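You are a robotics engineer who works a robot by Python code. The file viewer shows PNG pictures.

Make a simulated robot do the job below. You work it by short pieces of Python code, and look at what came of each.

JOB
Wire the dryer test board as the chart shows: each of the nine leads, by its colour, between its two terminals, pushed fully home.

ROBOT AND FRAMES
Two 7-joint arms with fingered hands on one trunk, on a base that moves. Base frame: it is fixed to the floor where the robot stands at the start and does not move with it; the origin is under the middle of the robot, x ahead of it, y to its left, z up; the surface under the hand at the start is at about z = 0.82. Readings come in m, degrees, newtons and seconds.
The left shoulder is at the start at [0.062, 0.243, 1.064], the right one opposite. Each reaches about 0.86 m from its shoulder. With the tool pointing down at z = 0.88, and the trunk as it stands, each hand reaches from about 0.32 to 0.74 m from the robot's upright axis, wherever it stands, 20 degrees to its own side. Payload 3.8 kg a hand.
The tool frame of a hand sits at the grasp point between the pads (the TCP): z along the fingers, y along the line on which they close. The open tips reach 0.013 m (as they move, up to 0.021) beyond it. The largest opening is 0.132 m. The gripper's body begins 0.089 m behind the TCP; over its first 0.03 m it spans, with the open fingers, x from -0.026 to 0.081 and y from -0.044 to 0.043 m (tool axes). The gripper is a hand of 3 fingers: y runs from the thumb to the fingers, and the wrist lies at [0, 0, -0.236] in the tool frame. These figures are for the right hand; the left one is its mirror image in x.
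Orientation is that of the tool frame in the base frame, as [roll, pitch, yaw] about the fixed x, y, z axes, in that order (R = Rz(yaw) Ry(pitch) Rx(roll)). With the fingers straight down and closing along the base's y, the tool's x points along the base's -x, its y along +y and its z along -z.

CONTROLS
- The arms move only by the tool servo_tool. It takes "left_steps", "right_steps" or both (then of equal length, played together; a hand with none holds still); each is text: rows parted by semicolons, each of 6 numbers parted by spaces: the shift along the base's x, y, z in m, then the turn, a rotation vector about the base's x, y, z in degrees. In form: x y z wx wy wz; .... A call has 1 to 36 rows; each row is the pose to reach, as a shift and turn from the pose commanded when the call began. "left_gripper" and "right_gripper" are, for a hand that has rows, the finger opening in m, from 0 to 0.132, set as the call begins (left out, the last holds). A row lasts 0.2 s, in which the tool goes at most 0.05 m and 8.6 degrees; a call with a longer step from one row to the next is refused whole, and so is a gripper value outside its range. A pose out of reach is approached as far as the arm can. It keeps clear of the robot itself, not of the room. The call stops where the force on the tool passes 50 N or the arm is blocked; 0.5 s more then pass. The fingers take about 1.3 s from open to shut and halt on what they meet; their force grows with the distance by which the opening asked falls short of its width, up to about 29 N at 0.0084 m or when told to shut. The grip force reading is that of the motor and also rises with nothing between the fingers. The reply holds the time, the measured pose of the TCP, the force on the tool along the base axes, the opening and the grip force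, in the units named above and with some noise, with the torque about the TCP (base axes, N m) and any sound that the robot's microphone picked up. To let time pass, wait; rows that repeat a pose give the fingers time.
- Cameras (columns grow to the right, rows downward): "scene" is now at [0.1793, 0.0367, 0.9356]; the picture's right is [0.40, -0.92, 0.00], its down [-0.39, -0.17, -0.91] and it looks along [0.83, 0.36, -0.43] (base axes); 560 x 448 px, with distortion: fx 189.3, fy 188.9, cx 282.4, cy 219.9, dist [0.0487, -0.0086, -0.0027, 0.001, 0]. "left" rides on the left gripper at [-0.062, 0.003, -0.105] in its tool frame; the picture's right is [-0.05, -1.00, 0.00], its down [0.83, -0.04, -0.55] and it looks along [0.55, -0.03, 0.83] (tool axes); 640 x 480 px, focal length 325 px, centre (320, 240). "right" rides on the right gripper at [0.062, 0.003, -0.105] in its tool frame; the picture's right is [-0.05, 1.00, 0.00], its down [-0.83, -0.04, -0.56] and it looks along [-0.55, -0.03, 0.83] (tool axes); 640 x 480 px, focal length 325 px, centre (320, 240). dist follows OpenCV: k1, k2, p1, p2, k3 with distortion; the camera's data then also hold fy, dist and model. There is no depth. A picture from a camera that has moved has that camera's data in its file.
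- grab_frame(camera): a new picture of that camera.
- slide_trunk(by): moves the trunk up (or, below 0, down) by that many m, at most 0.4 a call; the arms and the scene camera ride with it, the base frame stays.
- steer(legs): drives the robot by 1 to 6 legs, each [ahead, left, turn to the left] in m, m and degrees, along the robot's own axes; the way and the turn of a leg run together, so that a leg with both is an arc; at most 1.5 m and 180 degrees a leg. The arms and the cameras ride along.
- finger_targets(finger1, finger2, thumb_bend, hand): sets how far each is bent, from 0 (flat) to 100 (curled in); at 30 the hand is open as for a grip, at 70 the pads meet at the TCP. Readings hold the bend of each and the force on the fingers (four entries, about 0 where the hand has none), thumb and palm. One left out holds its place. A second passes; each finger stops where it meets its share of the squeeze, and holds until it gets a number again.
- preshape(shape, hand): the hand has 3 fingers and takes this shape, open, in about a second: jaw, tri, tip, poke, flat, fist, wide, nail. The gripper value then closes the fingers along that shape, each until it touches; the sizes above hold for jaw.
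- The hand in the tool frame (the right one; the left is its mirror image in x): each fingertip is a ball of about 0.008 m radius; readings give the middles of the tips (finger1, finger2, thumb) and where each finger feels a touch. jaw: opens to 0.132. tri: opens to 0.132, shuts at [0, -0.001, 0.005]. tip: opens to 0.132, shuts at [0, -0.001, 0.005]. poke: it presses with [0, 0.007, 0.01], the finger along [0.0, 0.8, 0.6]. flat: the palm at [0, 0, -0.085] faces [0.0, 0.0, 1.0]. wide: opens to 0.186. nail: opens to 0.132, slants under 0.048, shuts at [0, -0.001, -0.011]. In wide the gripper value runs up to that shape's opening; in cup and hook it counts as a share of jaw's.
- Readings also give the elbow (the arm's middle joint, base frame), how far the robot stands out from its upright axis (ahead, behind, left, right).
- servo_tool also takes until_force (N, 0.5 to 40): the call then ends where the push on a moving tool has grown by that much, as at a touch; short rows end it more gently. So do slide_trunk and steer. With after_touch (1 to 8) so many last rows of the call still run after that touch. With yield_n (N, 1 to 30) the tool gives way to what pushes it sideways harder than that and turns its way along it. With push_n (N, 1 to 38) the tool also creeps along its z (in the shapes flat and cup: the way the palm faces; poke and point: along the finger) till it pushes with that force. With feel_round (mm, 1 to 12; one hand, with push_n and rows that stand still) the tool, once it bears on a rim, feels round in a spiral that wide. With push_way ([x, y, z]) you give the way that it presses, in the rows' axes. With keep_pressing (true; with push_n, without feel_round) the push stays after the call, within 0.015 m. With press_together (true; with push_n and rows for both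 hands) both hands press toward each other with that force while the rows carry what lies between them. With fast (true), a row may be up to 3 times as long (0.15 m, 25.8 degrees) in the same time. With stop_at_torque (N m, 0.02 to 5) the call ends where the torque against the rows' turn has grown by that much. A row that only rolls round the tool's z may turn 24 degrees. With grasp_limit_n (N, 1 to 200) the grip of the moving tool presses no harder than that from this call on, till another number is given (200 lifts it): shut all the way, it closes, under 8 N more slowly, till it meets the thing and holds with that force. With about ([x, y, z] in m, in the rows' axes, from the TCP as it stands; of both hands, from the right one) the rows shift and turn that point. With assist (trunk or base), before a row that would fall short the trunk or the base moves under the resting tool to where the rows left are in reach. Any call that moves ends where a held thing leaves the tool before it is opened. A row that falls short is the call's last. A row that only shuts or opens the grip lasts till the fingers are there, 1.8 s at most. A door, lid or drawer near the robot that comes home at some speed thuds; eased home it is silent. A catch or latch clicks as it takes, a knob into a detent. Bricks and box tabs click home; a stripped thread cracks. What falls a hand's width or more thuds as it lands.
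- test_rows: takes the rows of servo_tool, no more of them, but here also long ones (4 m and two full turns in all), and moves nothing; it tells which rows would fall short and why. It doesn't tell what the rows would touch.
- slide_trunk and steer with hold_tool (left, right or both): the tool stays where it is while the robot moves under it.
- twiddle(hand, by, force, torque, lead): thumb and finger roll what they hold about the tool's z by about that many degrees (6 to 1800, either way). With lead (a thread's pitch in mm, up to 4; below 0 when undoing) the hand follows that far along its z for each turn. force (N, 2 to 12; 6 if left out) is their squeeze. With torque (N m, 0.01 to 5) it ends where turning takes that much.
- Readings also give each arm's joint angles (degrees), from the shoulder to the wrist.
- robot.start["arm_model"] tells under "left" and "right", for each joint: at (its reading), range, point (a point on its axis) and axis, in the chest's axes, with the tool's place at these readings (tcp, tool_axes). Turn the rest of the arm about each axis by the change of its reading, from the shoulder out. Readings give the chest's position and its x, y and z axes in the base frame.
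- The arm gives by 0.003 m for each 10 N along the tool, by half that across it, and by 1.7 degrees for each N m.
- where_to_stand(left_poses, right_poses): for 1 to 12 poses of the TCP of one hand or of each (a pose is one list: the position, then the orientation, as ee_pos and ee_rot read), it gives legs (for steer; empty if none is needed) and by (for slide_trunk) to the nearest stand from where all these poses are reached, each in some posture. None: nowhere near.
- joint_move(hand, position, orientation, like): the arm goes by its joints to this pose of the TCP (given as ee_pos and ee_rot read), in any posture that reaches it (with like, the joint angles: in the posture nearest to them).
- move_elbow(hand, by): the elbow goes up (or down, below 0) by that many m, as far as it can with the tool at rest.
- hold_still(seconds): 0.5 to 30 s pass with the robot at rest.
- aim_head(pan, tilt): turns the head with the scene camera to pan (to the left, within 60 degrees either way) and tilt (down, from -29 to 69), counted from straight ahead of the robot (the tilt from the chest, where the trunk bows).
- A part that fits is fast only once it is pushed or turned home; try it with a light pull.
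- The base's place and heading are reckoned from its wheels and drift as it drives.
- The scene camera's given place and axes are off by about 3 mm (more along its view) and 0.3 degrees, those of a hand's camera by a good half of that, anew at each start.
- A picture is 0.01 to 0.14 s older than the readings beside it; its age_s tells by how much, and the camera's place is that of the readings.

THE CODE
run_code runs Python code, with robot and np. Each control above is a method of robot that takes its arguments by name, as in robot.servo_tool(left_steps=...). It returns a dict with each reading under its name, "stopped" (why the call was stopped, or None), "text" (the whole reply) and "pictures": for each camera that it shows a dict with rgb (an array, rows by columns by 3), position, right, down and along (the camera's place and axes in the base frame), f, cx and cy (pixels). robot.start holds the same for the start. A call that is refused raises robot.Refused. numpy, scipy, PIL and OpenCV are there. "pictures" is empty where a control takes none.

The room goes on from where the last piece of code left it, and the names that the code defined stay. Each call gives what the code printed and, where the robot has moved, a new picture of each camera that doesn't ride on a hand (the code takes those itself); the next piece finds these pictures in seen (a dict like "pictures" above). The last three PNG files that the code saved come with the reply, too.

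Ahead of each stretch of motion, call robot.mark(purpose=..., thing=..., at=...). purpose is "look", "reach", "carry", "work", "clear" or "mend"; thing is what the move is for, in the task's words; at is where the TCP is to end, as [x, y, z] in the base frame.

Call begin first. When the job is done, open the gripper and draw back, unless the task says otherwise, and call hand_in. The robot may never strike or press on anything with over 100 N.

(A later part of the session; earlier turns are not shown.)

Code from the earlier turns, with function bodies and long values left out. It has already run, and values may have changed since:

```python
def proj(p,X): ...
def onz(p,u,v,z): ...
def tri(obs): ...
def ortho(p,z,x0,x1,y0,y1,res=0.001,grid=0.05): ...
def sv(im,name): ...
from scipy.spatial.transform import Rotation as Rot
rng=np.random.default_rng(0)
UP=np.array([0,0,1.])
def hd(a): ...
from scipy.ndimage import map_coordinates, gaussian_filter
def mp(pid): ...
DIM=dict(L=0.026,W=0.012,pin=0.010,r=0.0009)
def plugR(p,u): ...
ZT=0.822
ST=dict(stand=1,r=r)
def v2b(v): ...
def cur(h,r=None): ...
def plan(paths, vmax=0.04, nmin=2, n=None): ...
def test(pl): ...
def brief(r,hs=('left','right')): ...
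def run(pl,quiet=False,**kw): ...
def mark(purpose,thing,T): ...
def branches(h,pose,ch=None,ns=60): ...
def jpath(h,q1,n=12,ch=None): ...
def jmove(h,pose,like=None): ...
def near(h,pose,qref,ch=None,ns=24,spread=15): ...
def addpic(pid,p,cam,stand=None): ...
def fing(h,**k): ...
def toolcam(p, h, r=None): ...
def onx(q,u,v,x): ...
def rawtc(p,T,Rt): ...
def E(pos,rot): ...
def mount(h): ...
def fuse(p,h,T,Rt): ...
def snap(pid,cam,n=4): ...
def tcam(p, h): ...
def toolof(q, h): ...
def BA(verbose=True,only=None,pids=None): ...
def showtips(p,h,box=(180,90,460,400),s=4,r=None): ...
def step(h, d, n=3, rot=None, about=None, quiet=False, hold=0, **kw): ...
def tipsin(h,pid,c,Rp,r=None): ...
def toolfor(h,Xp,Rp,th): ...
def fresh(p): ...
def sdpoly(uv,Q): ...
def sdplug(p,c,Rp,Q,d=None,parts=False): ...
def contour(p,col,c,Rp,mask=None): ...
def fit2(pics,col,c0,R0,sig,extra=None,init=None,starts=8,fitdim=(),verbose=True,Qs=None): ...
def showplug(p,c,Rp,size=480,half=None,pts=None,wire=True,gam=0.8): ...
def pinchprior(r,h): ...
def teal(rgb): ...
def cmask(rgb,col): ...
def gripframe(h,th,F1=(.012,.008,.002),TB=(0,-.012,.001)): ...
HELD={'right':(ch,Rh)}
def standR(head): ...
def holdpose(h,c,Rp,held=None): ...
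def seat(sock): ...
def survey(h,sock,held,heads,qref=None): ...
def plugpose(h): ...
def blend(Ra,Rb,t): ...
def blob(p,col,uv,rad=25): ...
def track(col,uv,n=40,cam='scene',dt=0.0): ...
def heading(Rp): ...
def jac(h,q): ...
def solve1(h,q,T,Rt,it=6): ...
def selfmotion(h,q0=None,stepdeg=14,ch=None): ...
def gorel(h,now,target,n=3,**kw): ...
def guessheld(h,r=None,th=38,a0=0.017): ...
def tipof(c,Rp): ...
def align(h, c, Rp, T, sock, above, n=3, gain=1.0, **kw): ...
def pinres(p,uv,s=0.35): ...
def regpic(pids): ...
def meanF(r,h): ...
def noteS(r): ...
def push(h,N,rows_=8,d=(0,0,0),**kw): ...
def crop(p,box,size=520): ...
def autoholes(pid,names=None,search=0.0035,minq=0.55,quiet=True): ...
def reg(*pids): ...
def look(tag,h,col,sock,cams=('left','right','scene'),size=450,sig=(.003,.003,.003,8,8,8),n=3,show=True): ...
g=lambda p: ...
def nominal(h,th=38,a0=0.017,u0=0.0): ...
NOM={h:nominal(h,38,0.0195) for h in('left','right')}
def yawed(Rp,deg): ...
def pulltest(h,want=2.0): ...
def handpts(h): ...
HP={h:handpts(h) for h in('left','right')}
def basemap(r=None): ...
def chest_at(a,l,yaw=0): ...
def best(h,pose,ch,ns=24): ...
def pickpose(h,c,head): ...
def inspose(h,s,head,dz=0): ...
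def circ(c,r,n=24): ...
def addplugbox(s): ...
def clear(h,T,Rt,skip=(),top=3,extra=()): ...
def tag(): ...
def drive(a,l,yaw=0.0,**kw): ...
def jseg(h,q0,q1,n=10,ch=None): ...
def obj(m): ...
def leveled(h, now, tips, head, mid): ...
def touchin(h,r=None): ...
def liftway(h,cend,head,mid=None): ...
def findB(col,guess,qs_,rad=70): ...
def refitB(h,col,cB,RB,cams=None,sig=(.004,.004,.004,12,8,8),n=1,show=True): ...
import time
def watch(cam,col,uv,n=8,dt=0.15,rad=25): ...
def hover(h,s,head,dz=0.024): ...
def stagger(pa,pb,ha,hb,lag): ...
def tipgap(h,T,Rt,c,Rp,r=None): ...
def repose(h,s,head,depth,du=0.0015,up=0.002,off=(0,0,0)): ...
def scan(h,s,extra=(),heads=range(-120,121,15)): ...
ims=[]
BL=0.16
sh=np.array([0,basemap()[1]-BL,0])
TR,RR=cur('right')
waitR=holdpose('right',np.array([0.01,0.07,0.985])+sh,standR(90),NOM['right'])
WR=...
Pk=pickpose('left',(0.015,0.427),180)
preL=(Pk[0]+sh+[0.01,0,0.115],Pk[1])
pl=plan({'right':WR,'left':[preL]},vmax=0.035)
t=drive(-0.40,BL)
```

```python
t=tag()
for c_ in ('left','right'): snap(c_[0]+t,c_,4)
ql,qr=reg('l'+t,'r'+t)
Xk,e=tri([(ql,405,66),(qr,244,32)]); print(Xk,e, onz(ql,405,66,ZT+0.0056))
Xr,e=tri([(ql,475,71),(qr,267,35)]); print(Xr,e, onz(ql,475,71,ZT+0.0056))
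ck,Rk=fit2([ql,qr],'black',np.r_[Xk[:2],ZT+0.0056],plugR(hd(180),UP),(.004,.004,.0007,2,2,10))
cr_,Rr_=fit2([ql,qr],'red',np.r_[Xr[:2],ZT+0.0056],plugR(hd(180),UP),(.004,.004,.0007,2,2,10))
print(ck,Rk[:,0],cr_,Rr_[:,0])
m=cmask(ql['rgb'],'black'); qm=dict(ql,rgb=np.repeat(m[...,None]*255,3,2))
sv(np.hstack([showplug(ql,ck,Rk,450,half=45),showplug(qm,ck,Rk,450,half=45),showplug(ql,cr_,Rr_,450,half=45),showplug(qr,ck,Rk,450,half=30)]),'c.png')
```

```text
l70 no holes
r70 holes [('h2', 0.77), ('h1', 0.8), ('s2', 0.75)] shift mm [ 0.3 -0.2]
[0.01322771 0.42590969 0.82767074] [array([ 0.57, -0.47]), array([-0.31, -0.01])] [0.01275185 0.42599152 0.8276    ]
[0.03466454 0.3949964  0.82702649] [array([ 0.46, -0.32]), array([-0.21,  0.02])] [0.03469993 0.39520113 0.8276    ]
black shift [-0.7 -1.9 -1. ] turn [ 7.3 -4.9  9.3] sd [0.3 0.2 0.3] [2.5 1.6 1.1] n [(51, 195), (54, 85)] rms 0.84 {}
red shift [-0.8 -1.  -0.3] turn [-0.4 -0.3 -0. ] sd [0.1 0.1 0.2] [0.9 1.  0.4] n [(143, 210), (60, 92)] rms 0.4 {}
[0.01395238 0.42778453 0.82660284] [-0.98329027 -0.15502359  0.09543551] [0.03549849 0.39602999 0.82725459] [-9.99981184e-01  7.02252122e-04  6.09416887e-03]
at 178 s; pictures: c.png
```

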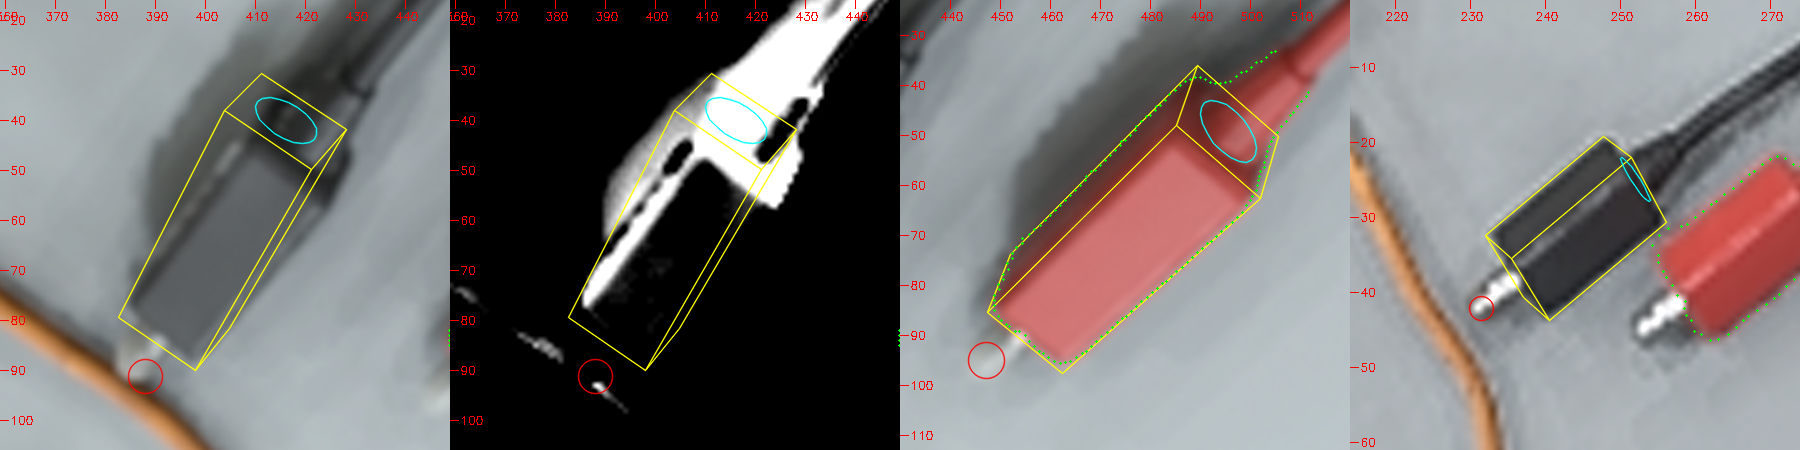

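```python
from scipy.optimize import minimize
def gradimg(p,s=0.7):
    k='_g%.1f'%s
    if k not in p:
        f=np.sqrt(np.asarray(p['rgb']).astype(np.float32)/255)*255
        p[k]=(np.stack([gaussian_filter(f[...,i],s,order=(0,1)) for i in range(3)],-1),np.stack([gaussian_filter(f[...,i],s,order=(1,0)) for i in range(3)],-1))
    return p[k]
HE=np.array([DIM['L']/2-0.00035,DIM['W']/2-0.00035,DIM['W']/2-0.00035])
def edgesamp(p,c,Rp):
    e=Rp.T@(p['position']-c); S=[]; D=[]; sc=p['f']/np.linalg.norm(e)
    for ax in range(3):
        o=[k for k in range(3) if k!=ax]
        for s0 in(-1,1):
            for s1 in(-1,1):
                v0=s0*e[o[0]]-HE[o[0]]; v1=s1*e[o[1]]-HE[o[1]]; lim=0.06*np.linalg.norm(e)
                if max(v0,v1)<lim: continue
                if min(v0,v1)>0 and min(v0,v1)<lim: continue
                X=np.zeros(3); X[o[0]]=s0*HE[o[0]]; X[o[1]]=s1*HE[o[1]]; d=np.eye(3)[ax]
                ln=np.linalg.norm(proj(p,c+Rp@(X+d*HE[ax]))-proj(p,c+Rp@(X-d*HE[ax])))
                for u in np.linspace(-1,1,max(int(ln/1.5),2))*(HE[ax]-0.0012): S.append(X+d*u); D.append(d)
    S=np.array(S); D=np.array(D); uv=proj(p,c+S@Rp.T)
    if '_t' not in p:
        tm=teal(p['rgb']); p['_t']=np.maximum(tm,p['hide']) if 'hide' in p else tm
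    H,W=p['_t'].shape; ok=(uv[:,0]>3)&(uv[:,0]<W-4)&(uv[:,1]>3)&(uv[:,1]<H-4); ui=np.clip(uv,0,[W-1,H-1]).round().astype(int); ok&=p['_t'][ui[:,1],ui[:,0]]<0.5
    b,k,w,pin=sdplug(p,c,Rp,uv,DIM,True)
    if e[0]<-HE[0]: ok&=(k>1.2)
    if e[0]>HE[0]: ok&=pin>1.2
    return S[ok],D[ok]
def escore(p,c,Rp,S,D,s,cap=9):
    if not len(S): return 0
    gx,gy=gradimg(p,s); uv=proj(p,c+S@Rp.T); tg=proj(p,c+(S+D*0.001)@Rp.T)-uv; tg/=np.linalg.norm(tg,axis=1,keepdims=True)
    mx=uv[:,0][None].astype(np.float32); my=uv[:,1][None].astype(np.float32)
    co=[uv[:,1],uv[:,0]]; GX=np.stack([map_coordinates(gx[...,i],co,order=1,mode='nearest') for i in range(3)],1); GY=np.stack([map_coordinates(gy[...,i],co,order=1,mode='nearest') for i in range(3)],1)
    gn=np.sqrt(((-tg[:,1:2]*GX+tg[:,0:1]*GY)**2).mean(1)); gt=np.sqrt(((tg[:,0:1]*GX+tg[:,1:2]*GY)**2).mean(1))
    return np.log1p(np.maximum(gn-gt,0)*s/2.0).sum()
def efit(pics,c0,R0,sig,starts=6,verbose=True,extra=None):
    sig=np.array(sig,float); mk=lambda z:(c0+R0@(z[:3]*1e-3),R0@Rot.from_rotvec(np.radians(z[3:]*3)).as_matrix()); sz=np.r_[sig[:3]*1e3,sig[3:]/3]; out=[]
    for k in range(starts):
        z=np.zeros(6) if k==0 else rng.normal(0,0.5,6)*np.minimum(sz,3)
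        for s in(1.6,0.8):
            SD=[edgesamp(p,*mk(z)) for p in pics]
            f=lambda z:-sum(escore(p,*mk(z),*sd,s) for p,sd in zip(pics,SD))+1.0*((z/sz)**2).sum()+(extra(*mk(z)) if extra else 0)
            z=minimize(f,z,method='L-BFGS-B',options=dict(eps=0.02,maxiter=25)).x
        SD=[edgesamp(p,*mk(z)) for p in pics]; out.append((f(z),z))
    out.sort(key=lambda o:o[0]); z=out[0][1]
    if verbose: print('efit shift',z[:3].round(1),'turn',(z[3:]*3).round(1),'scores',[round(-o[0]) for o in out],'2nd',(out[1][1]-z).round(1) if starts>1 else None)
    for p in pics: p['_e']=proj(p,mk(z)[0]+edgesamp(p,*mk(z))[0]@mk(z)[1].T)
    return mk(z)
t0=time.time()
ck,Rk=efit([ql,qr],np.r_[Xk[:2],ZT+0.0056],plugR(hd(180),UP),(.003,.003,.0004,1,1,8))
c2,R2=efit([ql,qr],np.r_[Xr[:2],ZT+0.0056],plugR(hd(180),UP),(.003,.003,.0004,1,1,8)); print(time.time()-t0)
print(ck,Rk[:,0],c2,R2[:,0],cr_)
sv(np.hstack([showplug(ql,ck,Rk,450,half=45),showplug(qr,ck,Rk,450,half=30)]),'c.png')
```

```text
efit shift [-1.3 -0.2 -0.5] turn [-1.2  0.6  2.2] scores [284, 280, 277, 274, 273, 258] 2nd [ 0.4 -0.1 -0.1 -0.4 -0.1 -0.7]
efit shift [-0.7 -0.8 -0.7] turn [-2.2  0.2  0.7] scores [304, 304, 304, 304, 304, 304] 2nd [ 0.  0. -0. -0. -0. -0.]
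10.357046604156494
[0.01454373 0.42613771 0.82709307] [-0.99918658 -0.03860935 -0.01164002] [0.03539629 0.3958209  0.82693346] [-0.99991862 -0.01203025 -0.00424477] [0.03549849 0.39602999 0.82725459]
at 178 s; pictures: c.png
```

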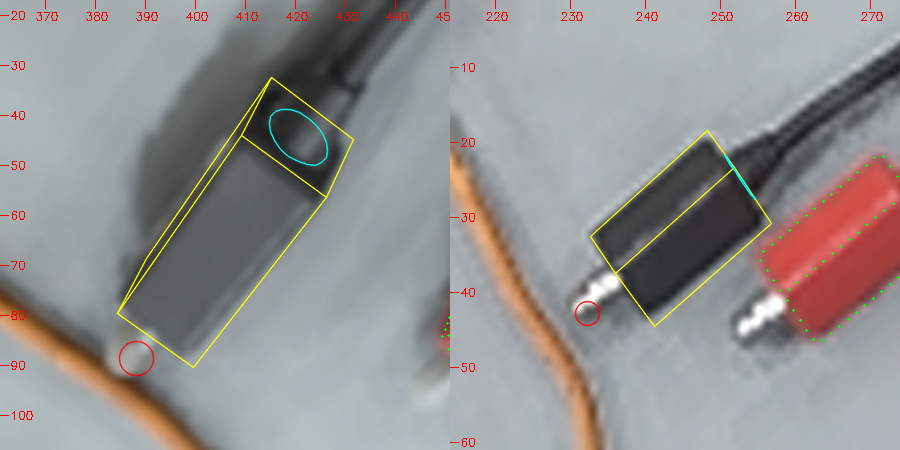

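```python
def boxgap(h,T,Rt,c,Rp,pin=True):
    X,rad,nm=HP[h]; P=(X@Rt.T+T-c)@Rp; d=np.abs(P)-np.array([DIM['L'],DIM['W'],DIM['W']])/2; sd=np.linalg.norm(np.maximum(d,0),axis=1)+np.minimum(d.max(1),0)-rad
    i=sd.argmin(); return round(float(sd[i])*1e3,1),nm[i]
Pk=pickpose('left',ck,181.5); X,rad,nm=HP['left']
for i in range(0,20): print(nm[i],((X[i]@Pk[1].T+Pk[0]-ck)@Rk*1e3).round(0),round(rad[i]*1e3))
for dl in(0,0.004,0.008,0.012,0.016):
    print(dl,[boxgap('left',Pk[0]+[da,dl,0],Pk[1],cr_,Rr_) for da in(0.002,-0.004,-0.01,-0.016)])
```

```text
f1 [ -6. -12.   3.] 8
f1 [ -8. -17.  10.] 8
f1 [ -9. -21.  17.] 9
f1 [-10. -26.  24.] 10
f1m [-10. -26.  24.] 11
f1m [-15. -29.  34.] 12
f1m [-20. -32.  45.] 12
f1m [-24. -35.  55.] 13
f1p [-24. -35.  55.] 14
f1p [-34. -30.  65.] 14
f1p [-43. -25.  75.] 15
f1p [-53. -20.  85.] 15
th [-6. 12.  3.] 8
th [-11.  18.   5.] 9
th [-16.  24.   7.] 9
th [-21.  30.   8.] 10
thm [-21.  30.   8.] 12
thm [-29.  36.  15.] 13
thm [-36.  41.  21.] 13
thm [-43.  46.  27.] 14
0 [(-9.7, 'thm'), (-9.8, 'thm'), (-9.8, 'thm'), (-9.1, 'thm')]
0.004 [(-9.8, 'thm'), (-9.8, 'thm'), (-9.8, 'thm'), (-9.2, 'thm')]
0.008 [(-8.3, 'thm'), (-8.3, 'thm'), (-8.3, 'thm'), (-7.9, 'thm')]
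0.012 [(-4.6, 'thm'), (-4.7, 'thm'), (-4.7, 'thm'), (-4.4, 'thm')]
0.016 [(-2.5, 'thm'), (-2.5, 'thm'), (-2.5, 'thm'), (-2.6, 'thm')]
at 178 s; pictures: none, as the robot has not moved
```

```python
mark('reach','black lead plug',Pk[0])
r=fing('left',finger1=66,thumb_bend=63)
tipsL=np.array(r['left_fingertips'])
def tablepose(h,c,head,tips,p=-0.006,n=0.0,up=0.0):
    Rp=plugR(hd(head),UP); return leveled(h,None,tips,head,np.r_[c[:2],ZT+0.008+up]+Rp[:,0]*p+Rp[:,1]*n)
S1=tablepose('left',cr_,180,tipsL,p=-0.002,up=0.003); S2=(S1[0]+[0,-0.032,0],S1[1])
K1=tablepose('left',ck,181.5,tipsL,up=0.016)
W=[(S1[0]+[0,0,0.03],S1[1]),S1]
print(Rot.from_matrix(S1[1]@Pk[1].T).as_rotvec(degrees=True),(tipsL@S1[1].T+S1[0]).round(4), boxgap('left',*S1,ck,Rk),clear('left',*S2))
K0=tablepose('left',ck,181.5,tipsL); print([boxgap('left',*K0,cr_+[0,-d,0],Rr_) for d in(0.02,0.025,0.03)])
```

```text
t 178.7 stopped: None {}
  left map [0.0264 0.4273 0.9509] z [-0.58  0.15 -0.8 ] F [-0.4  0.1  0.1] gap 0.0165 grip 0.0 bend [66.0, 100.0, 64.0] ff [0.0, 0.0, 0.0, 0.1, 0.0, 0.1]
     tips [[-0.0123, 0.0148, 0.0046], [0.0122, -0.0218, -0.0438], [0.0005, -0.014, -0.0013]] q [121.0, 69.5, -87.9, 90.8, -55.4, 115.7, -11.9] {}
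[-2.10976568  1.06909023 -8.05577771] [[0.0375 0.4121 0.833 ]
 [0.0547 0.3605 0.8694]
 [0.0375 0.38   0.833 ]] (12.4, 'f1') [('table/th', 2), ('board/thp', 41), ('heater/thp', 76)]
[(-3.5, 'thm'), (-0.7, 'thm'), (3.2, 'thm')]
at 179 s; pictures: scene
```

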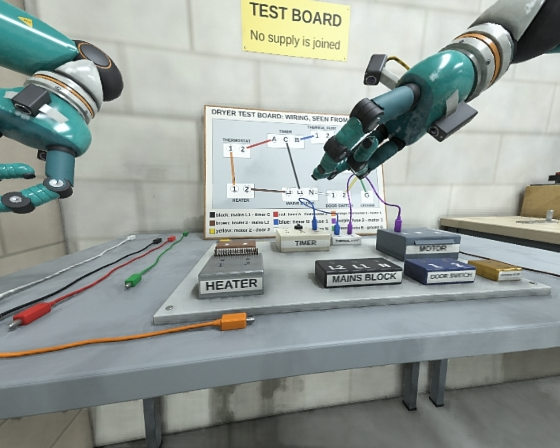

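```python
def tablepose(h,c,head,tips,p=-0.0065,gap=0.002,up=0.0,bias=0.0008):
    s=np.array([1 if h=='right' else -1,1,1]); t=np.array(tips); Rp=plugR(hd(head),UP)
    pin,G=gripframe(h,36,np.array([0.0122,0.0055,0.001]),np.array([0.0,-0.015,-0.0016])); Rt=Rp@G.T
    d=Rt@(t[0]-t[2]); ang=np.arcsin((d[2]+bias)/np.linalg.norm(d))*np.sign(d@Rp[:,1]); Rt=Rot.from_rotvec(-Rp[:,0]*ang).as_matrix()@Rt
    th=np.r_[c[:2],ZT+0.008+bias+up]+Rp[:,0]*p-Rp[:,1]*s[0]*(0.0136+gap)
    return th-Rt@t[2],Rt
S1=tablepose('left',cr_,180,tipsL,p=-0.005,up=0.0025); S2=(S1[0]+[0,-0.034,0],S1[1])
K1=tablepose('left',ck,181.5,tipsL,up=0.016)
print(((tipsL@S1[1].T+S1[0]-cr_)@Rr_*1e3).round(1),((tipsL@K1[1].T+K1[0]-ck)@Rk*1e3).round(1),boxgap('left',*S1,ck,Rk))
pl=plan({'left':[(S1[0]+[0,0,0.035],S1[1]),(S1[0]+[0,0,0.016],S1[1])]},vmax=0.03); print(test(pl))
mark('reach','red plug, to sweep it clear of the black one',S1[0])
r=run(pl)
t=tag(); snap('l'+t,'left',3); ql,=reg('l'+t)
cr_,Rr_=efit([ql],cr_,Rr_,(.003,.003,.0003,1,1,4),starts=3); ck,Rk=efit([ql],ck,Rk,(.003,.003,.0003,1,1,3),starts=3)
print(tipsin('left','l'+t,cr_,Rr_),cr_,ck)
sv(np.hstack([showplug(ql,cr_,Rr_,600,half=100),showplug(ql,ck,Rk,600,half=100)]),'c.png')
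```

```text
[[ -0.5 -16.2   5.1]
 [-23.9  31.3  43.6]
 [ -5.   15.6   6.2]] [[ -2.4 -16.5  18.5]
 [-25.9  30.8  57.2]
 [ -6.5  15.3  20. ]] (10.9, 'f1')
every row is in reach
left fingertips at the last pose, as now bent (base frame): [[0.382, 0.662, 0.849], [0.411, 0.618, 0.887], [0.39, 0.631, 0.849]]
t 180.4 stopped: None {"left joints allow a turn about the tool's z of": [160.0, -210.0]}
  >> left joints allow a turn about the tool's z of: [160.0, -210.0]
  left map [0.0361 0.3926 0.8526] z [-0.59  0.08 -0.81] F [ 0.1 -1.   0.1] gap 0.0161 grip 0.2 bend [66.0, 100.0, 64.0] ff [0.0, 0.1, 0.1, 0.1, 0.1, 0.0]
     tips [[-0.0123, 0.0148, 0.0046], [0.0122, -0.0218, -0.0438], [0.0005, -0.014, -0.0013]] q [116.0, 62.5, -96.8, 87.5, -56.3, 100.5, -15.5] {}
   off target mm [ 1.  -0.3 -0.3] deg 0.18
l71 no holes
efit shift [0.6 1.  0.2] turn [-0.3  1.4 -0.3] scores [235, 235, 235] 2nd [ 0.  0. -0.  0. -0.  0.]
efit shift [ 0.8  0.7 -0. ] turn [ 0.2  0.2 -3. ] scores [111, 94, 87] 2nd [-1.7  0.2  0.1 -0.1 -0.7  0.2]
[[ -1.9 -16.6  20.3]
 [-26.7  30.6  58.3]
 [ -6.7  15.1  21.4]] [0.03487125 0.3950708  0.82743042] [0.01373006 0.42543413 0.82703793]
at 180 s; pictures: scene, c.png
```

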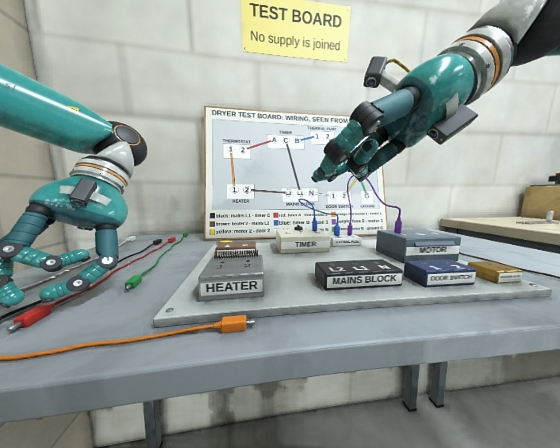

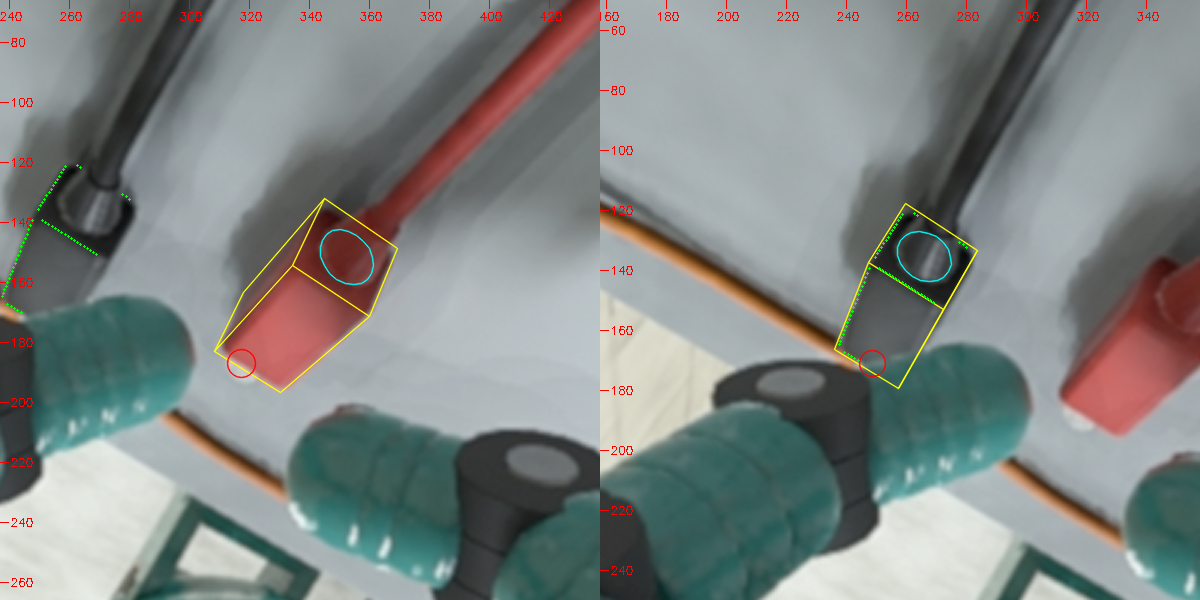

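```python
Tn,Rn=toolof(ql,'left'); T0,R0_=cur('left')
K1=tablepose('left',ck,181,tipsL,up=0.014); dK=K1[0]-Tn; print(dK)
rowsW=[(0,0.0003,-.005),(0,0.0003,-.012),(0,-0.001,-.0155),(0,-.008,-.0155),(0,-.017,-.0155),(0,-.026,-.0155),(0,-.032,-.0155),(0,-.034,-.0155),(0,-.033,-.009),(-.001,-.030,0.0),(-.005,-.018,.003),(-.011,0.0,.003),(-.017,0.018,.001),(dK[0],dK[1]-0.003,dK[2]+0.001),tuple(dK)]
mark('work','sweep the red plug clear of the black one',K1[0])
r=robot.servo_tool(left_steps='; '.join('%.5f %.5f %.5f 0 0 0'%tuple(v2b(np.array(w))) for w in rowsW)); ST['r']=r; brief(r,['left'])
t=tag(); snap('l'+t,'left',3); snap('r'+t,'right',3); ql,qr=reg('l'+t,'r'+t)
ck,Rk=efit([ql],ck,Rk,(.003,.003,.0003,1,1,5),starts=4); print(tipsin('left','l'+t,ck,Rk),ck,Rk[:,0])
sv(np.hstack([showplug(ql,ck,Rk,600,half=150),showplug(qr,ck,Rk,600,half=70)]),'c.png')
```

```text
[-0.02074772  0.03026129 -0.00396459]
t 183.8 stopped: None {"left joints allow a turn about the tool's z of": [160.0, -200.0]}
  >> left joints allow a turn about the tool's z of: [160.0, -200.0]
  left map [0.0144 0.4238 0.8485] z [-0.59  0.08 -0.81] F [ 1.   0.1 -0.1] gap 0.0161 grip 0.2 bend [66.0, 100.0, 64.0] ff [0.0, 0.1, 0.0, 0.0, 0.1, 0.1]
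     tips [[-0.0123, 0.0148, 0.0046], [0.0122, -0.0218, -0.0438], [0.0005, -0.014, -0.0013]] q [115.0, 68.8, -97.2, 93.7, -57.8, 99.5, -16.1] {}
l72 no holes
r72 holes [('h2', 0.77), ('h1', 0.78), ('s2', 0.75)] shift mm [-0.6 -1.1]
efit shift [-0.7 -0.6  0.2] turn [1.  1.2 0.2] scores [228, 227, 217, 212] 2nd [ 0.1  0.  -0.   0.   0.  -0. ]
[[ -1.6 -16.6  17.3]
 [-27.2  31.   54.2]
 [ -6.5  15.1  17.9]] [0.01443274 0.42603032 0.8273043 ] [-0.99933781  0.0091414  -0.03521895]
at 184 s; pictures: scene, c.png
```

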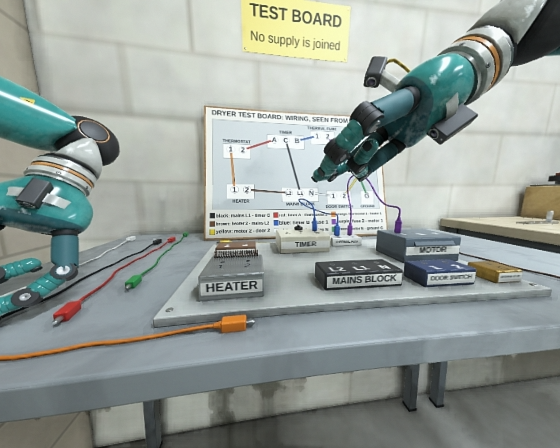

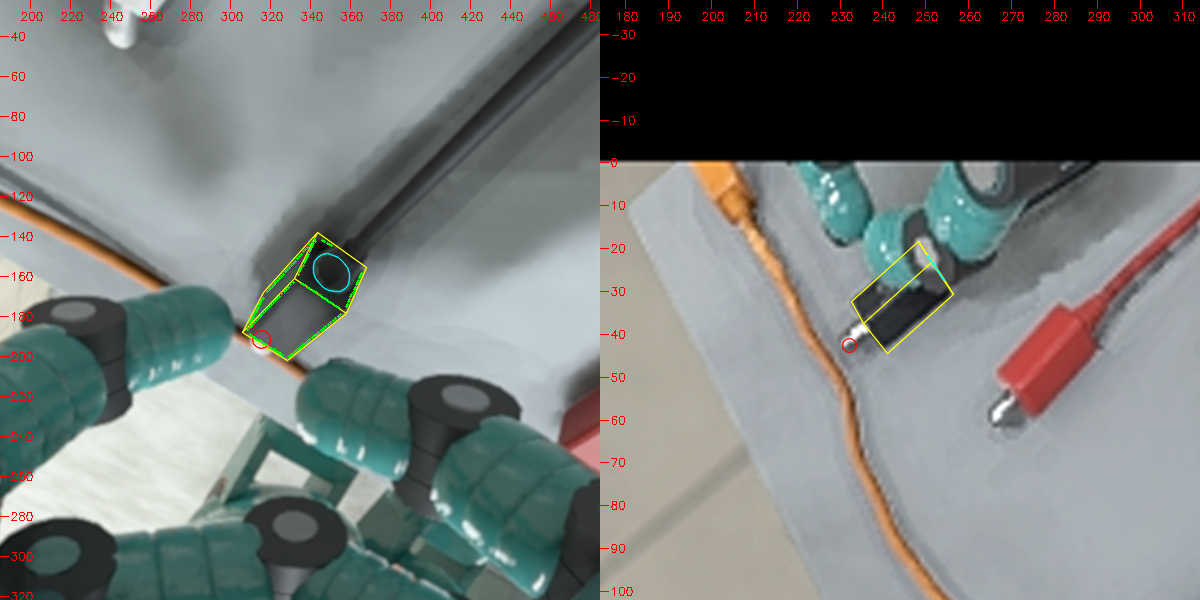

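```python
mark('reach','black lead plug',cur('left')[0]+[0,0,-0.015])
r=robot.servo_tool(left_steps='; '.join('%.5f %.5f %.5f 0 0 0'%tuple(v2b(np.array([0,0.0003,-z]))) for z in(.004,.008,.011,.013,.014,.015,.016,.017,.018,.019)),until_force=2.5); ST['r']=r; brief(r,['left'])
t=tag(); snap('l'+t,'left',3); ql,=reg('l'+t)
ck,Rk=efit([ql],ck,Rk,(.002,.002,.0003,1,1,5),starts=3); print(tipsin('left','l'+t,ck,Rk),ck,Rk[:,0])
sv(showplug(ql,ck,Rk,600,half=110),'c.png')
```

```text
t 185.9 stopped: stopped in row 8 (left hand): the force on the tool changed by as much as was asked; the commanded pose now lies on the row's line, as far along as the tool got {"left joints allow a turn about the tool's z of": [160.0, -200.0], 'stopped in row 8 (left hand)': "the force on the tool changed by as much as was asked; the commanded pose now lies on the row's line, as far along as the tool got"}
  >> left joints allow a turn about the tool's z of: [160.0, -200.0]
  >> stopped in row 8 (left hand): the force on the tool changed by as much as was asked; the commanded pose now lies on the row's line, as far along as the tool got
  left map [0.0129 0.4235 0.8358] z [-0.59  0.09 -0.8 ] F [-0.4 -0.1  1.2] gap 0.0161 grip 0.3 bend [66.0, 100.0, 64.0] ff [0.9, 0.0, 0.0, 0.0, 0.1, 0.0]
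     tips [[-0.0123, 0.0148, 0.0046], [0.0122, -0.0218, -0.0438], [0.0005, -0.014, -0.0013]] q [113.5, 68.0, -97.4, 93.4, -58.8, 98.2, -16.3] {'left_touch': [[-0.0164, 0.0136, 0.015], None, None]}
l73 no holes
efit shift [ 0.8 -0.9  0.1] turn [-2.  -1.   1.7] scores [200, 188, 188] 2nd [ 0.  -0.4  0.   0.5  0.  -0.6]
[[ -2.1 -15.6   2.9]
 [-25.7  31.4  41.8]
 [ -6.   16.2   4.6]] [0.01364497 0.42693619 0.82733796] [-0.99962588 -0.02010784 -0.01854097]
at 186 s; pictures: scene, c.png
```

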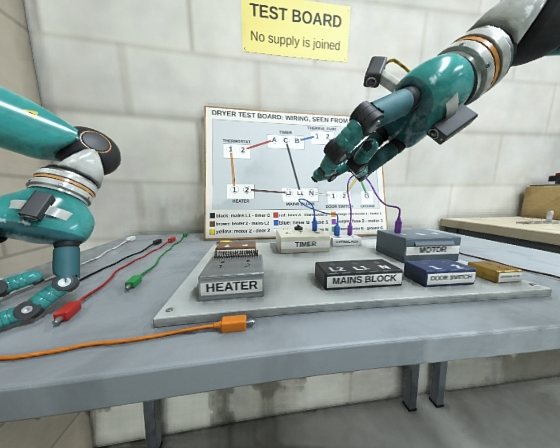

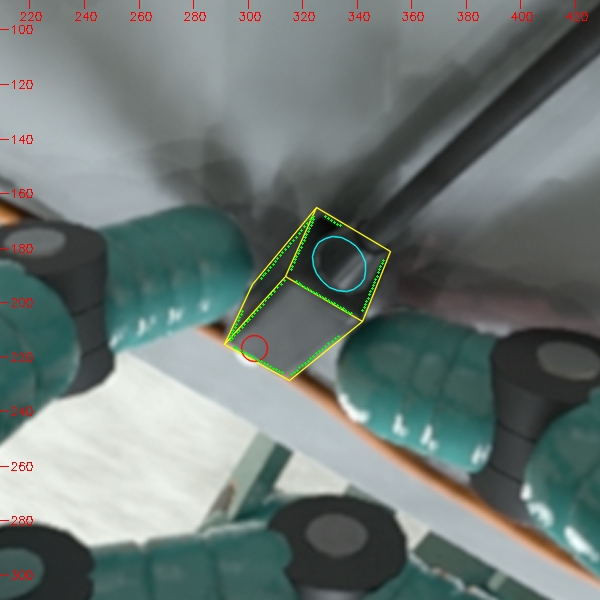

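```python
r=step('left',[0,0.0008,-0.0028],2,hold=1)
r=fing('left',finger1=82,thumb_bend=64)
t=tag(); snap('l'+t,'left',3); snap('r'+t,'right',3); ql,qr=reg('l'+t,'r'+t)
ck,Rk=efit([ql],ck,Rk,(.002,.003,.0006,5,3,8),starts=5); print(tipsin('left','l'+t,ck,Rk),ck,Rk[:,0])
Tn,Rn=toolof(ql,'left'); HELD['left']=(Rn.T@(ck-Tn),Rn.T@Rk); print(touchin('left'))
sv(np.hstack([showplug(ql,ck,Rk,600,half=90),showplug(qr,ck,Rk,600,half=40)]),'c.png')
```

```text
t 187.0 stopped: None {"left joints allow a turn about the tool's z of": [160.0, -200.0]}
  >> left joints allow a turn about the tool's z of: [160.0, -200.0]
  left map [0.0143 0.4234 0.8341] z [-0.59  0.09 -0.8 ] F [ 1.1 -0.5 11.4] gap 0.0155 grip 5.9 bend [66.0, 100.0, 64.0] ff [11.5, 0.0, 0.0, 0.0, 0.0, 0.0]
     tips [[-0.0116, 0.0133, 0.0064], [0.0122, -0.0218, -0.0438], [-0.0005, -0.0127, -0.0031]] q [113.5, 67.9, -97.4, 93.1, -58.9, 98.4, -16.3] {'left_touch': [[-0.0158, 0.0131, 0.0152], None, None]}
t 188.3 stopped: None {}
  left map [0.0149 0.4248 0.8351] z [-0.59  0.09 -0.8 ] F [-1.8  2.2  9.7] gap 0.0117 grip 10.7 bend [68.0, 100.0, 63.0] ff [15.9, 0.0, 0.0, 0.0, 5.2, 0.0]
     tips [[-0.0119, 0.0119, 0.0054], [0.0122, -0.0218, -0.0438], [0.0006, -0.0099, -0.0077]] q [113.4, 68.1, -97.5, 93.4, -59.0, 98.5, -16.1] {'left_touch': [[-0.0137, 0.0093, 0.0092], None, [-0.005, -0.0057, 0.0022]]}
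l74 no holes
r74 holes [('h2', 0.78), ('h1', 0.8), ('s2', 0.74)] shift mm [-0.7 -1.2]
efit shift [-1.7 -2.4  0.3] turn [ 1.9 -0.1  4. ] scores [129, 129, 77, 76, 73] 2nd [ 0.7  0.2 -0.3  0.1 -0.1 -0.2]
[[ -1.2 -11.8   1.1]
 [-21.3  35.7  39.5]
 [ -5.5  14.9   9.6]] [0.01530152 0.42936643 0.82775296] [-0.99584377 -0.08942723 -0.01726143]
[[-1.0, -10.8, -3.8], None, [-2.7, 7.3, 0.5]]
at 189 s; pictures: scene, c.png
```

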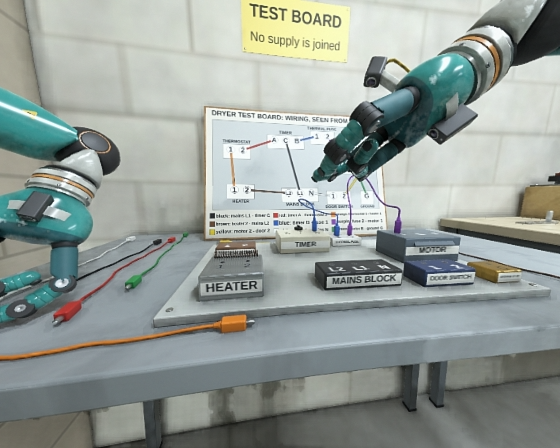

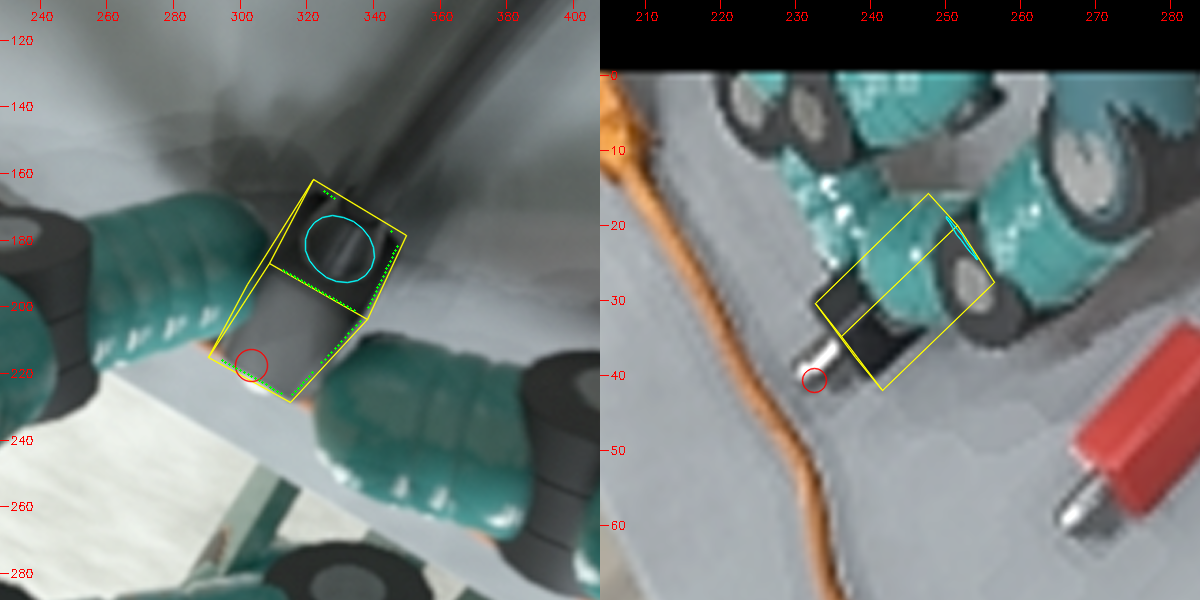

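```python
mark('mend','black lead plug',cur('left')[0]+[0,0.001,0.002])
r=fing('left',finger1=66,thumb_bend=60)
r=step('left',[0.001,0.0012,0.0022],2,hold=1)
t=tag(); snap('l'+t,'left',3); snap('r'+t,'right',3); ql,qr=reg('l'+t,'r'+t)
ck,Rk=efit([ql],np.r_[ck[:2],ZT+0.0053],plugR(hd(184),UP),(.002,.003,.0003,1,1,8),starts=5); print(tipsin('left','l'+t,ck,Rk),ck,Rk[:,0])
sv(np.hstack([showplug(ql,ck,Rk,600,half=90),showplug(qr,ck,Rk,600,half=40)]),'c.png')
```

```text
t 189.8 stopped: None {}
  left map [0.0165 0.424  0.835 ] z [-0.58  0.09 -0.81] F [1.  0.2 8.7] gap 0.0206 grip 5.0 bend [66.0, 100.0, 61.0] ff [9.4, 0.0, 0.0, 0.0, 0.3, 0.0]
     tips [[-0.0117, 0.0149, 0.0062], [0.0122, -0.0218, -0.0438], [-0.0004, -0.0183, -0.0022]] q [113.5, 68.0, -97.4, 93.2, -59.0, 98.4, -16.3] {'left_touch': [[-0.0169, 0.0138, 0.0159], None, [-0.005, -0.0228, 0.006]]}
t 190.9 stopped: stopped in row 3 (left hand): the held thing left the tool; the commanded pose is now the measured one {"left joints allow a turn about the tool's z of": [160.0, -210.0], 'stopped in row 3 (left hand)': 'the held thing left the tool; the commanded pose is now the measured one'}
  >> left joints allow a turn about the tool's z of: [160.0, -210.0]
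  >> stopped in row 3 (left hand): the held thing left the tool; the commanded pose is now the measured one
  left map [0.0177 0.4255 0.836 ] z [-0.58  0.08 -0.81] F [ 3.2 -0.   5.8] gap 0.0191 grip 3.2 bend [67.0, 100.0, 60.0] ff [6.6, 0.0, 0.1, 0.0, 0.1, 0.0]
     tips [[-0.0122, 0.0114, 0.0059], [0.0122, -0.0218, -0.0438], [-0.0002, -0.0189, -0.0024]] q [113.5, 68.1, -97.3, 93.0, -59.0, 98.5, -16.6] {'left_touch': [[-0.0153, 0.0112, 0.0153], None, None]}
l75 no holes
r75 holes [('h2', 0.76), ('h1', 0.81), ('s2', 0.77)] shift mm [-0.7 -1.4]
efit shift [1.3 2.7 0.1] turn [-1.2  0.3  0.5] scores [220, 218, 216, 215, 153] 2nd [-0.1  0.  -0.  -0.2  0.1  0.1]
[[ -5.  -14.4   1.6]
 [-24.8  31.3  42.6]
 [ -9.4  18.8   4.1]] [0.01414712 0.42654702 0.82741786] [-0.99687715 -0.0787721  -0.00555962]
at 191 s; pictures: scene, c.png
```

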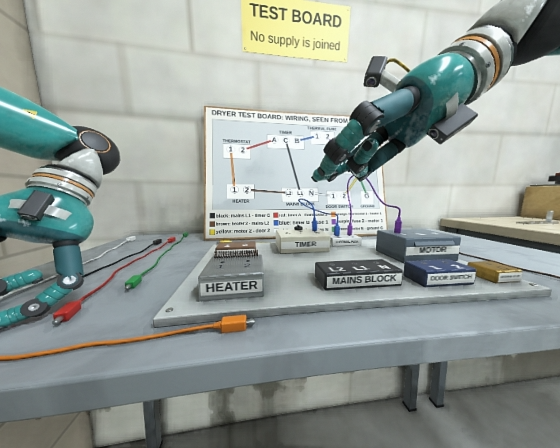

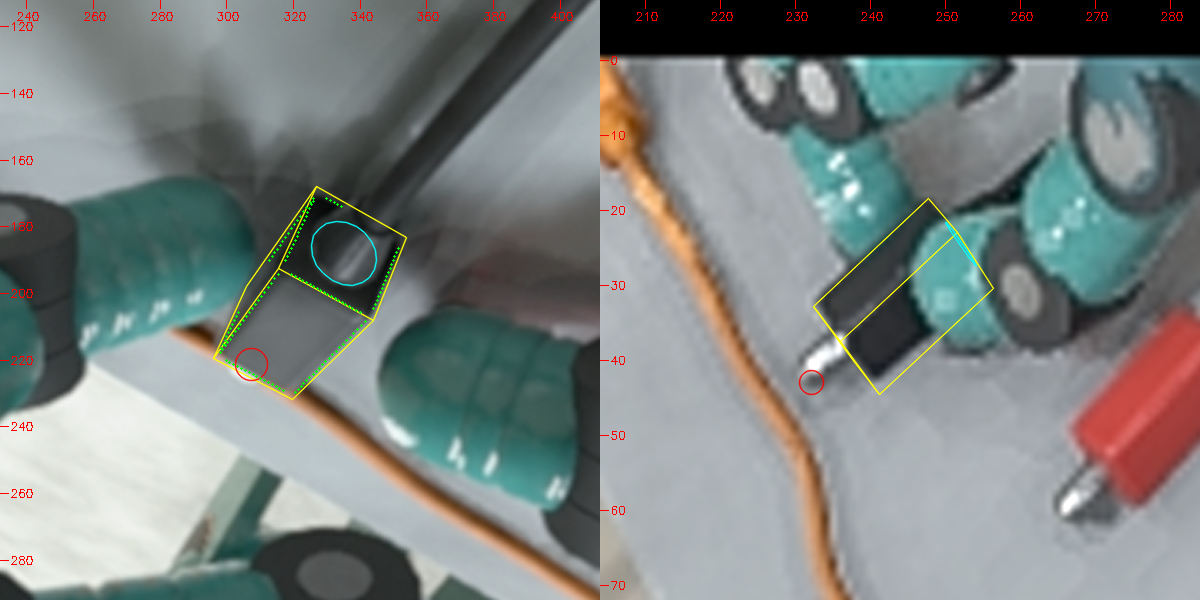

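```python
r=step('left',[-0.002,0.0012,0.0012],2,hold=2)
print(meanF(r,'left'))
```

```text
t 192.2 stopped: None {"left joints allow a turn about the tool's z of": [160.0, -200.0]}
  >> left joints allow a turn about the tool's z of: [160.0, -200.0]
  left map [0.0143 0.4275 0.8352] z [-0.59  0.08 -0.81] F [0.5 1.  1.7] gap 0.0192 grip 0.6 bend [66.0, 100.0, 61.0] ff [1.6, 0.0, 0.0, 0.1, 0.0, 0.1]
     tips [[-0.0116, 0.0136, 0.0054], [0.0122, -0.0218, -0.0438], [-0.0003, -0.0172, -0.0012]] q [113.3, 68.5, -97.3, 93.6, -59.0, 98.3, -16.6] {'left_touch': [[-0.0152, 0.013, 0.0135], None, None]}
[0.25201065 0.10483621 0.98      ]
at 192 s; pictures: scene
```

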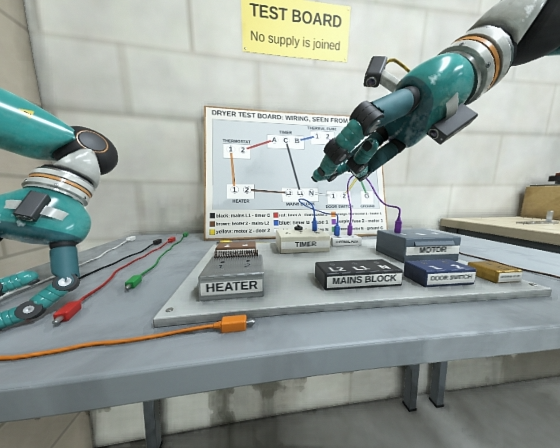

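```python
r=fing('left',finger1=82,thumb_bend=62)
t=tag(); snap('l'+t,'left',3); snap('r'+t,'right',3); ql,qr=reg('l'+t,'r'+t)
ck,Rk=efit([ql],ck+[0,-0.001,0],Rk,(.002,.003,.0008,8,3,8),starts=6); print(tipsin('left','l'+t,ck,Rk),ck,Rk[:,0])
Tn,Rn=toolof(ql,'left'); HELD['left']=(Rn.T@(ck-Tn),Rn.T@Rk); print(touchin('left'))
sv(np.hstack([showplug(ql,ck,Rk,600,half=90),showplug(qr,ck,Rk,600,half=40)]),'c.png')
```

```text
t 193.3 stopped: None {}
  left map [0.0144 0.427  0.8354] z [-0.58  0.08 -0.81] F [-1.  -1.2  2.9] gap 0.0093 grip 11.1 bend [72.0, 100.0, 61.0] ff [12.1, 0.0, 0.0, 0.1, 9.8, 0.1]
     tips [[-0.0111, 0.005, 0.0007], [0.0122, -0.0218, -0.0438], [0.0004, -0.0157, -0.0042]] q [113.4, 68.5, -97.3, 93.6, -59.0, 98.3, -16.5] {'left_touch': [[-0.0107, 0.0009, 0.0015], None, [-0.0045, -0.0111, 0.0003]]}
l76 no holes
r76 holes [('h2', 0.77), ('h1', 0.78), ('s2', 0.75)] shift mm [-0.7 -1.3]
efit shift [-1.1  0.3  0.4] turn [ 1.9 -0.  -1.8] scores [131, 131, 130, 129, 127, 68] 2nd [ 0.3  0.2 -0.1  0.4 -0.1  0.1]
[[ -5.  -10.8   3.8]
 [-22.2  28.9  40.8]
 [ -5.9  13.3   5.7]] [0.01523417 0.42536711 0.82785628] [-0.99888862 -0.04686555 -0.00501509]
[[-5.6, -7.1, 1.8], None, [-5.5, 6.5, 1.4]]
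at 194 s; pictures: scene, c.png
```

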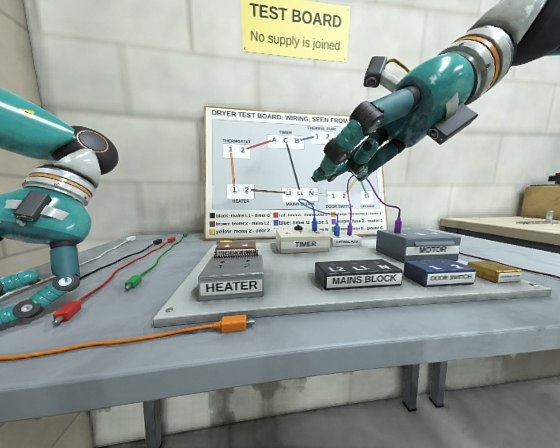

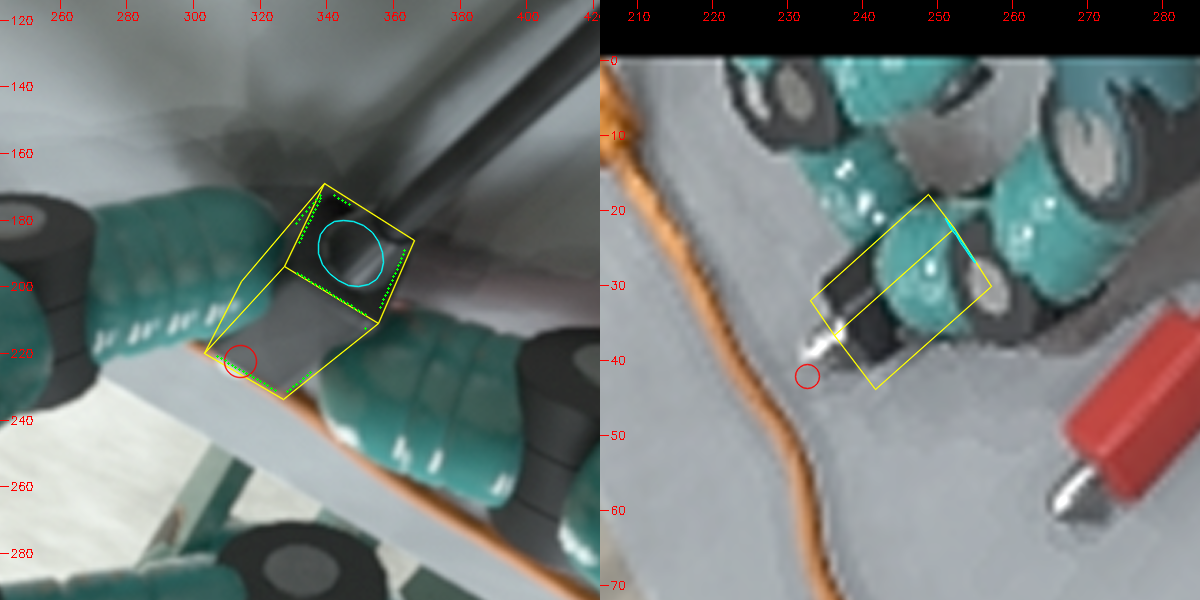

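```python
c0,R0=plugpose('left'); R1=standR(0)
W=[holdpose('left',c0+[0,0,0.018],R0),holdpose('left',[0.04,0.426,0.92],blend(R0,R1,.12)),holdpose('left',[0.10,0.426,1.03],blend(R0,R1,.5)),holdpose('left',[0.135,0.42,1.14],blend(R0,R1,.9)),holdpose('left',[0.11,0.36,1.225],standR(-30)),holdpose('left',[0.01,0.215,1.25],standR(-90))]
pl=plan({'left':W},vmax=0.03); print(len(pl['left']),test(pl))
```

```text
27 every row is in reach
left fingertips at the last pose, as now bent (base frame): [[0.386, 0.467, 1.255], [0.343, 0.501, 1.271], [0.362, 0.467, 1.255]]
at 194 s; pictures: scene
```

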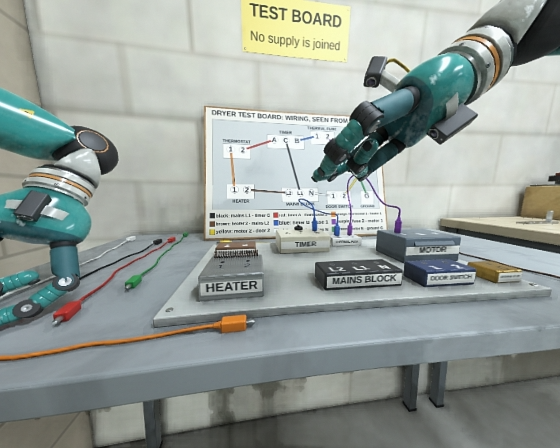

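```python
mark('carry','black lead',W[-1][0])
r=run(pl)
mark('reach','hanging plug of the black lead',[0.01,0.16,0.98])
r=fing('right',finger1=65,thumb_bend=58)
r=robot.hold_still(seconds=1.5); ST['r']=r; brief(r,['left'])
t=tag()
for c_ in ('right','left','scene'): snap(c_[0]+t,c_,1)
qr,ql,qs=reg('r'+t,'l'+t,'s'+t)
sv(np.hstack([np.asarray(qr['rgb']).astype(np.uint8),np.asarray(ql['rgb']).astype(np.uint8)]),'a.png')
```

```text
t 200.0 stopped: None {"left joints allow a turn about the tool's z of": [110.0, -260.0]}
  >> left joints allow a turn about the tool's z of: [110.0, -260.0]
  left map [0.0092 0.2231 1.2499] z [ 0.12 -0.8  -0.58] F [0.9 0.4 0.2] gap 0.0091 grip 10.0 bend [72.0, 100.0, 61.0] ff [9.8, 0.0, 0.0, 0.1, 9.8, 0.0]
     tips [[-0.0121, 0.0063, 0.0018], [0.0122, -0.0218, -0.0438], [0.0, -0.0132, -0.0053]] q [140.5, 85.1, -65.0, 106.8, -37.7, 65.0, -83.0] {'left_touch': [[-0.01, 0.0016, 0.0011], None, [-0.0042, -0.0089, -0.0016]]}
   off target mm [-1.9  0.3  1.1] deg 0.17
t 200.8 stopped: None {}
  right map [0.0104 0.0656 0.9869] z [ 0.15  0.78 -0.61] F [ 0.6  0.1 -0.1] gap 0.026 grip 0.0 bend [65.0, 100.0, 58.0] ff [0.0, 0.1, 0.1, 0.1, 0.0, 0.0]
     tips [[0.012, 0.0154, 0.0048], [-0.0121, -0.0214, -0.0427], [0.0, -0.0229, -0.0012]] q [86.8, 95.6, -49.5, 133.5, -56.4, 39.9, -94.0] {}
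t 202.3 stopped: None {}
  left map [0.0094 0.2233 1.2496] z [ 0.12 -0.8  -0.58] F [-0.1 -0.5  0. ] gap 0.0091 grip 10.1 bend [72.0, 100.0, 61.0] ff [9.8, 0.0, 0.0, 0.0, 9.8, 0.1]
     tips [[-0.0121, 0.0063, 0.0018], [0.0122, -0.0218, -0.0438], [0.0, -0.0132, -0.0053]] q [140.4, 85.1, -65.0, 106.9, -37.8, 64.9, -82.9] {'left_touch': [[-0.0088, 0.0017, 0.001], None, [-0.0041, -0.0085, -0.0008]]}
r77 holes [('h2', 0.76), ('h1', 0.79), ('s2', 0.76)] shift mm [ 0.3 -0.4]
l77 holes [('G', 0.68), ('m2', 0.72), ('mE', 0.71), ('tC', 0.7), ('tA', 0.7), ('s2', 0.62)] shift mm [ 0.6 -1.8]
s77 holes [('h2', 0.61), ('h1', 0.67)] shift mm [-1.8 -0.4]
at 203 s; pictures: scene, a.png
```

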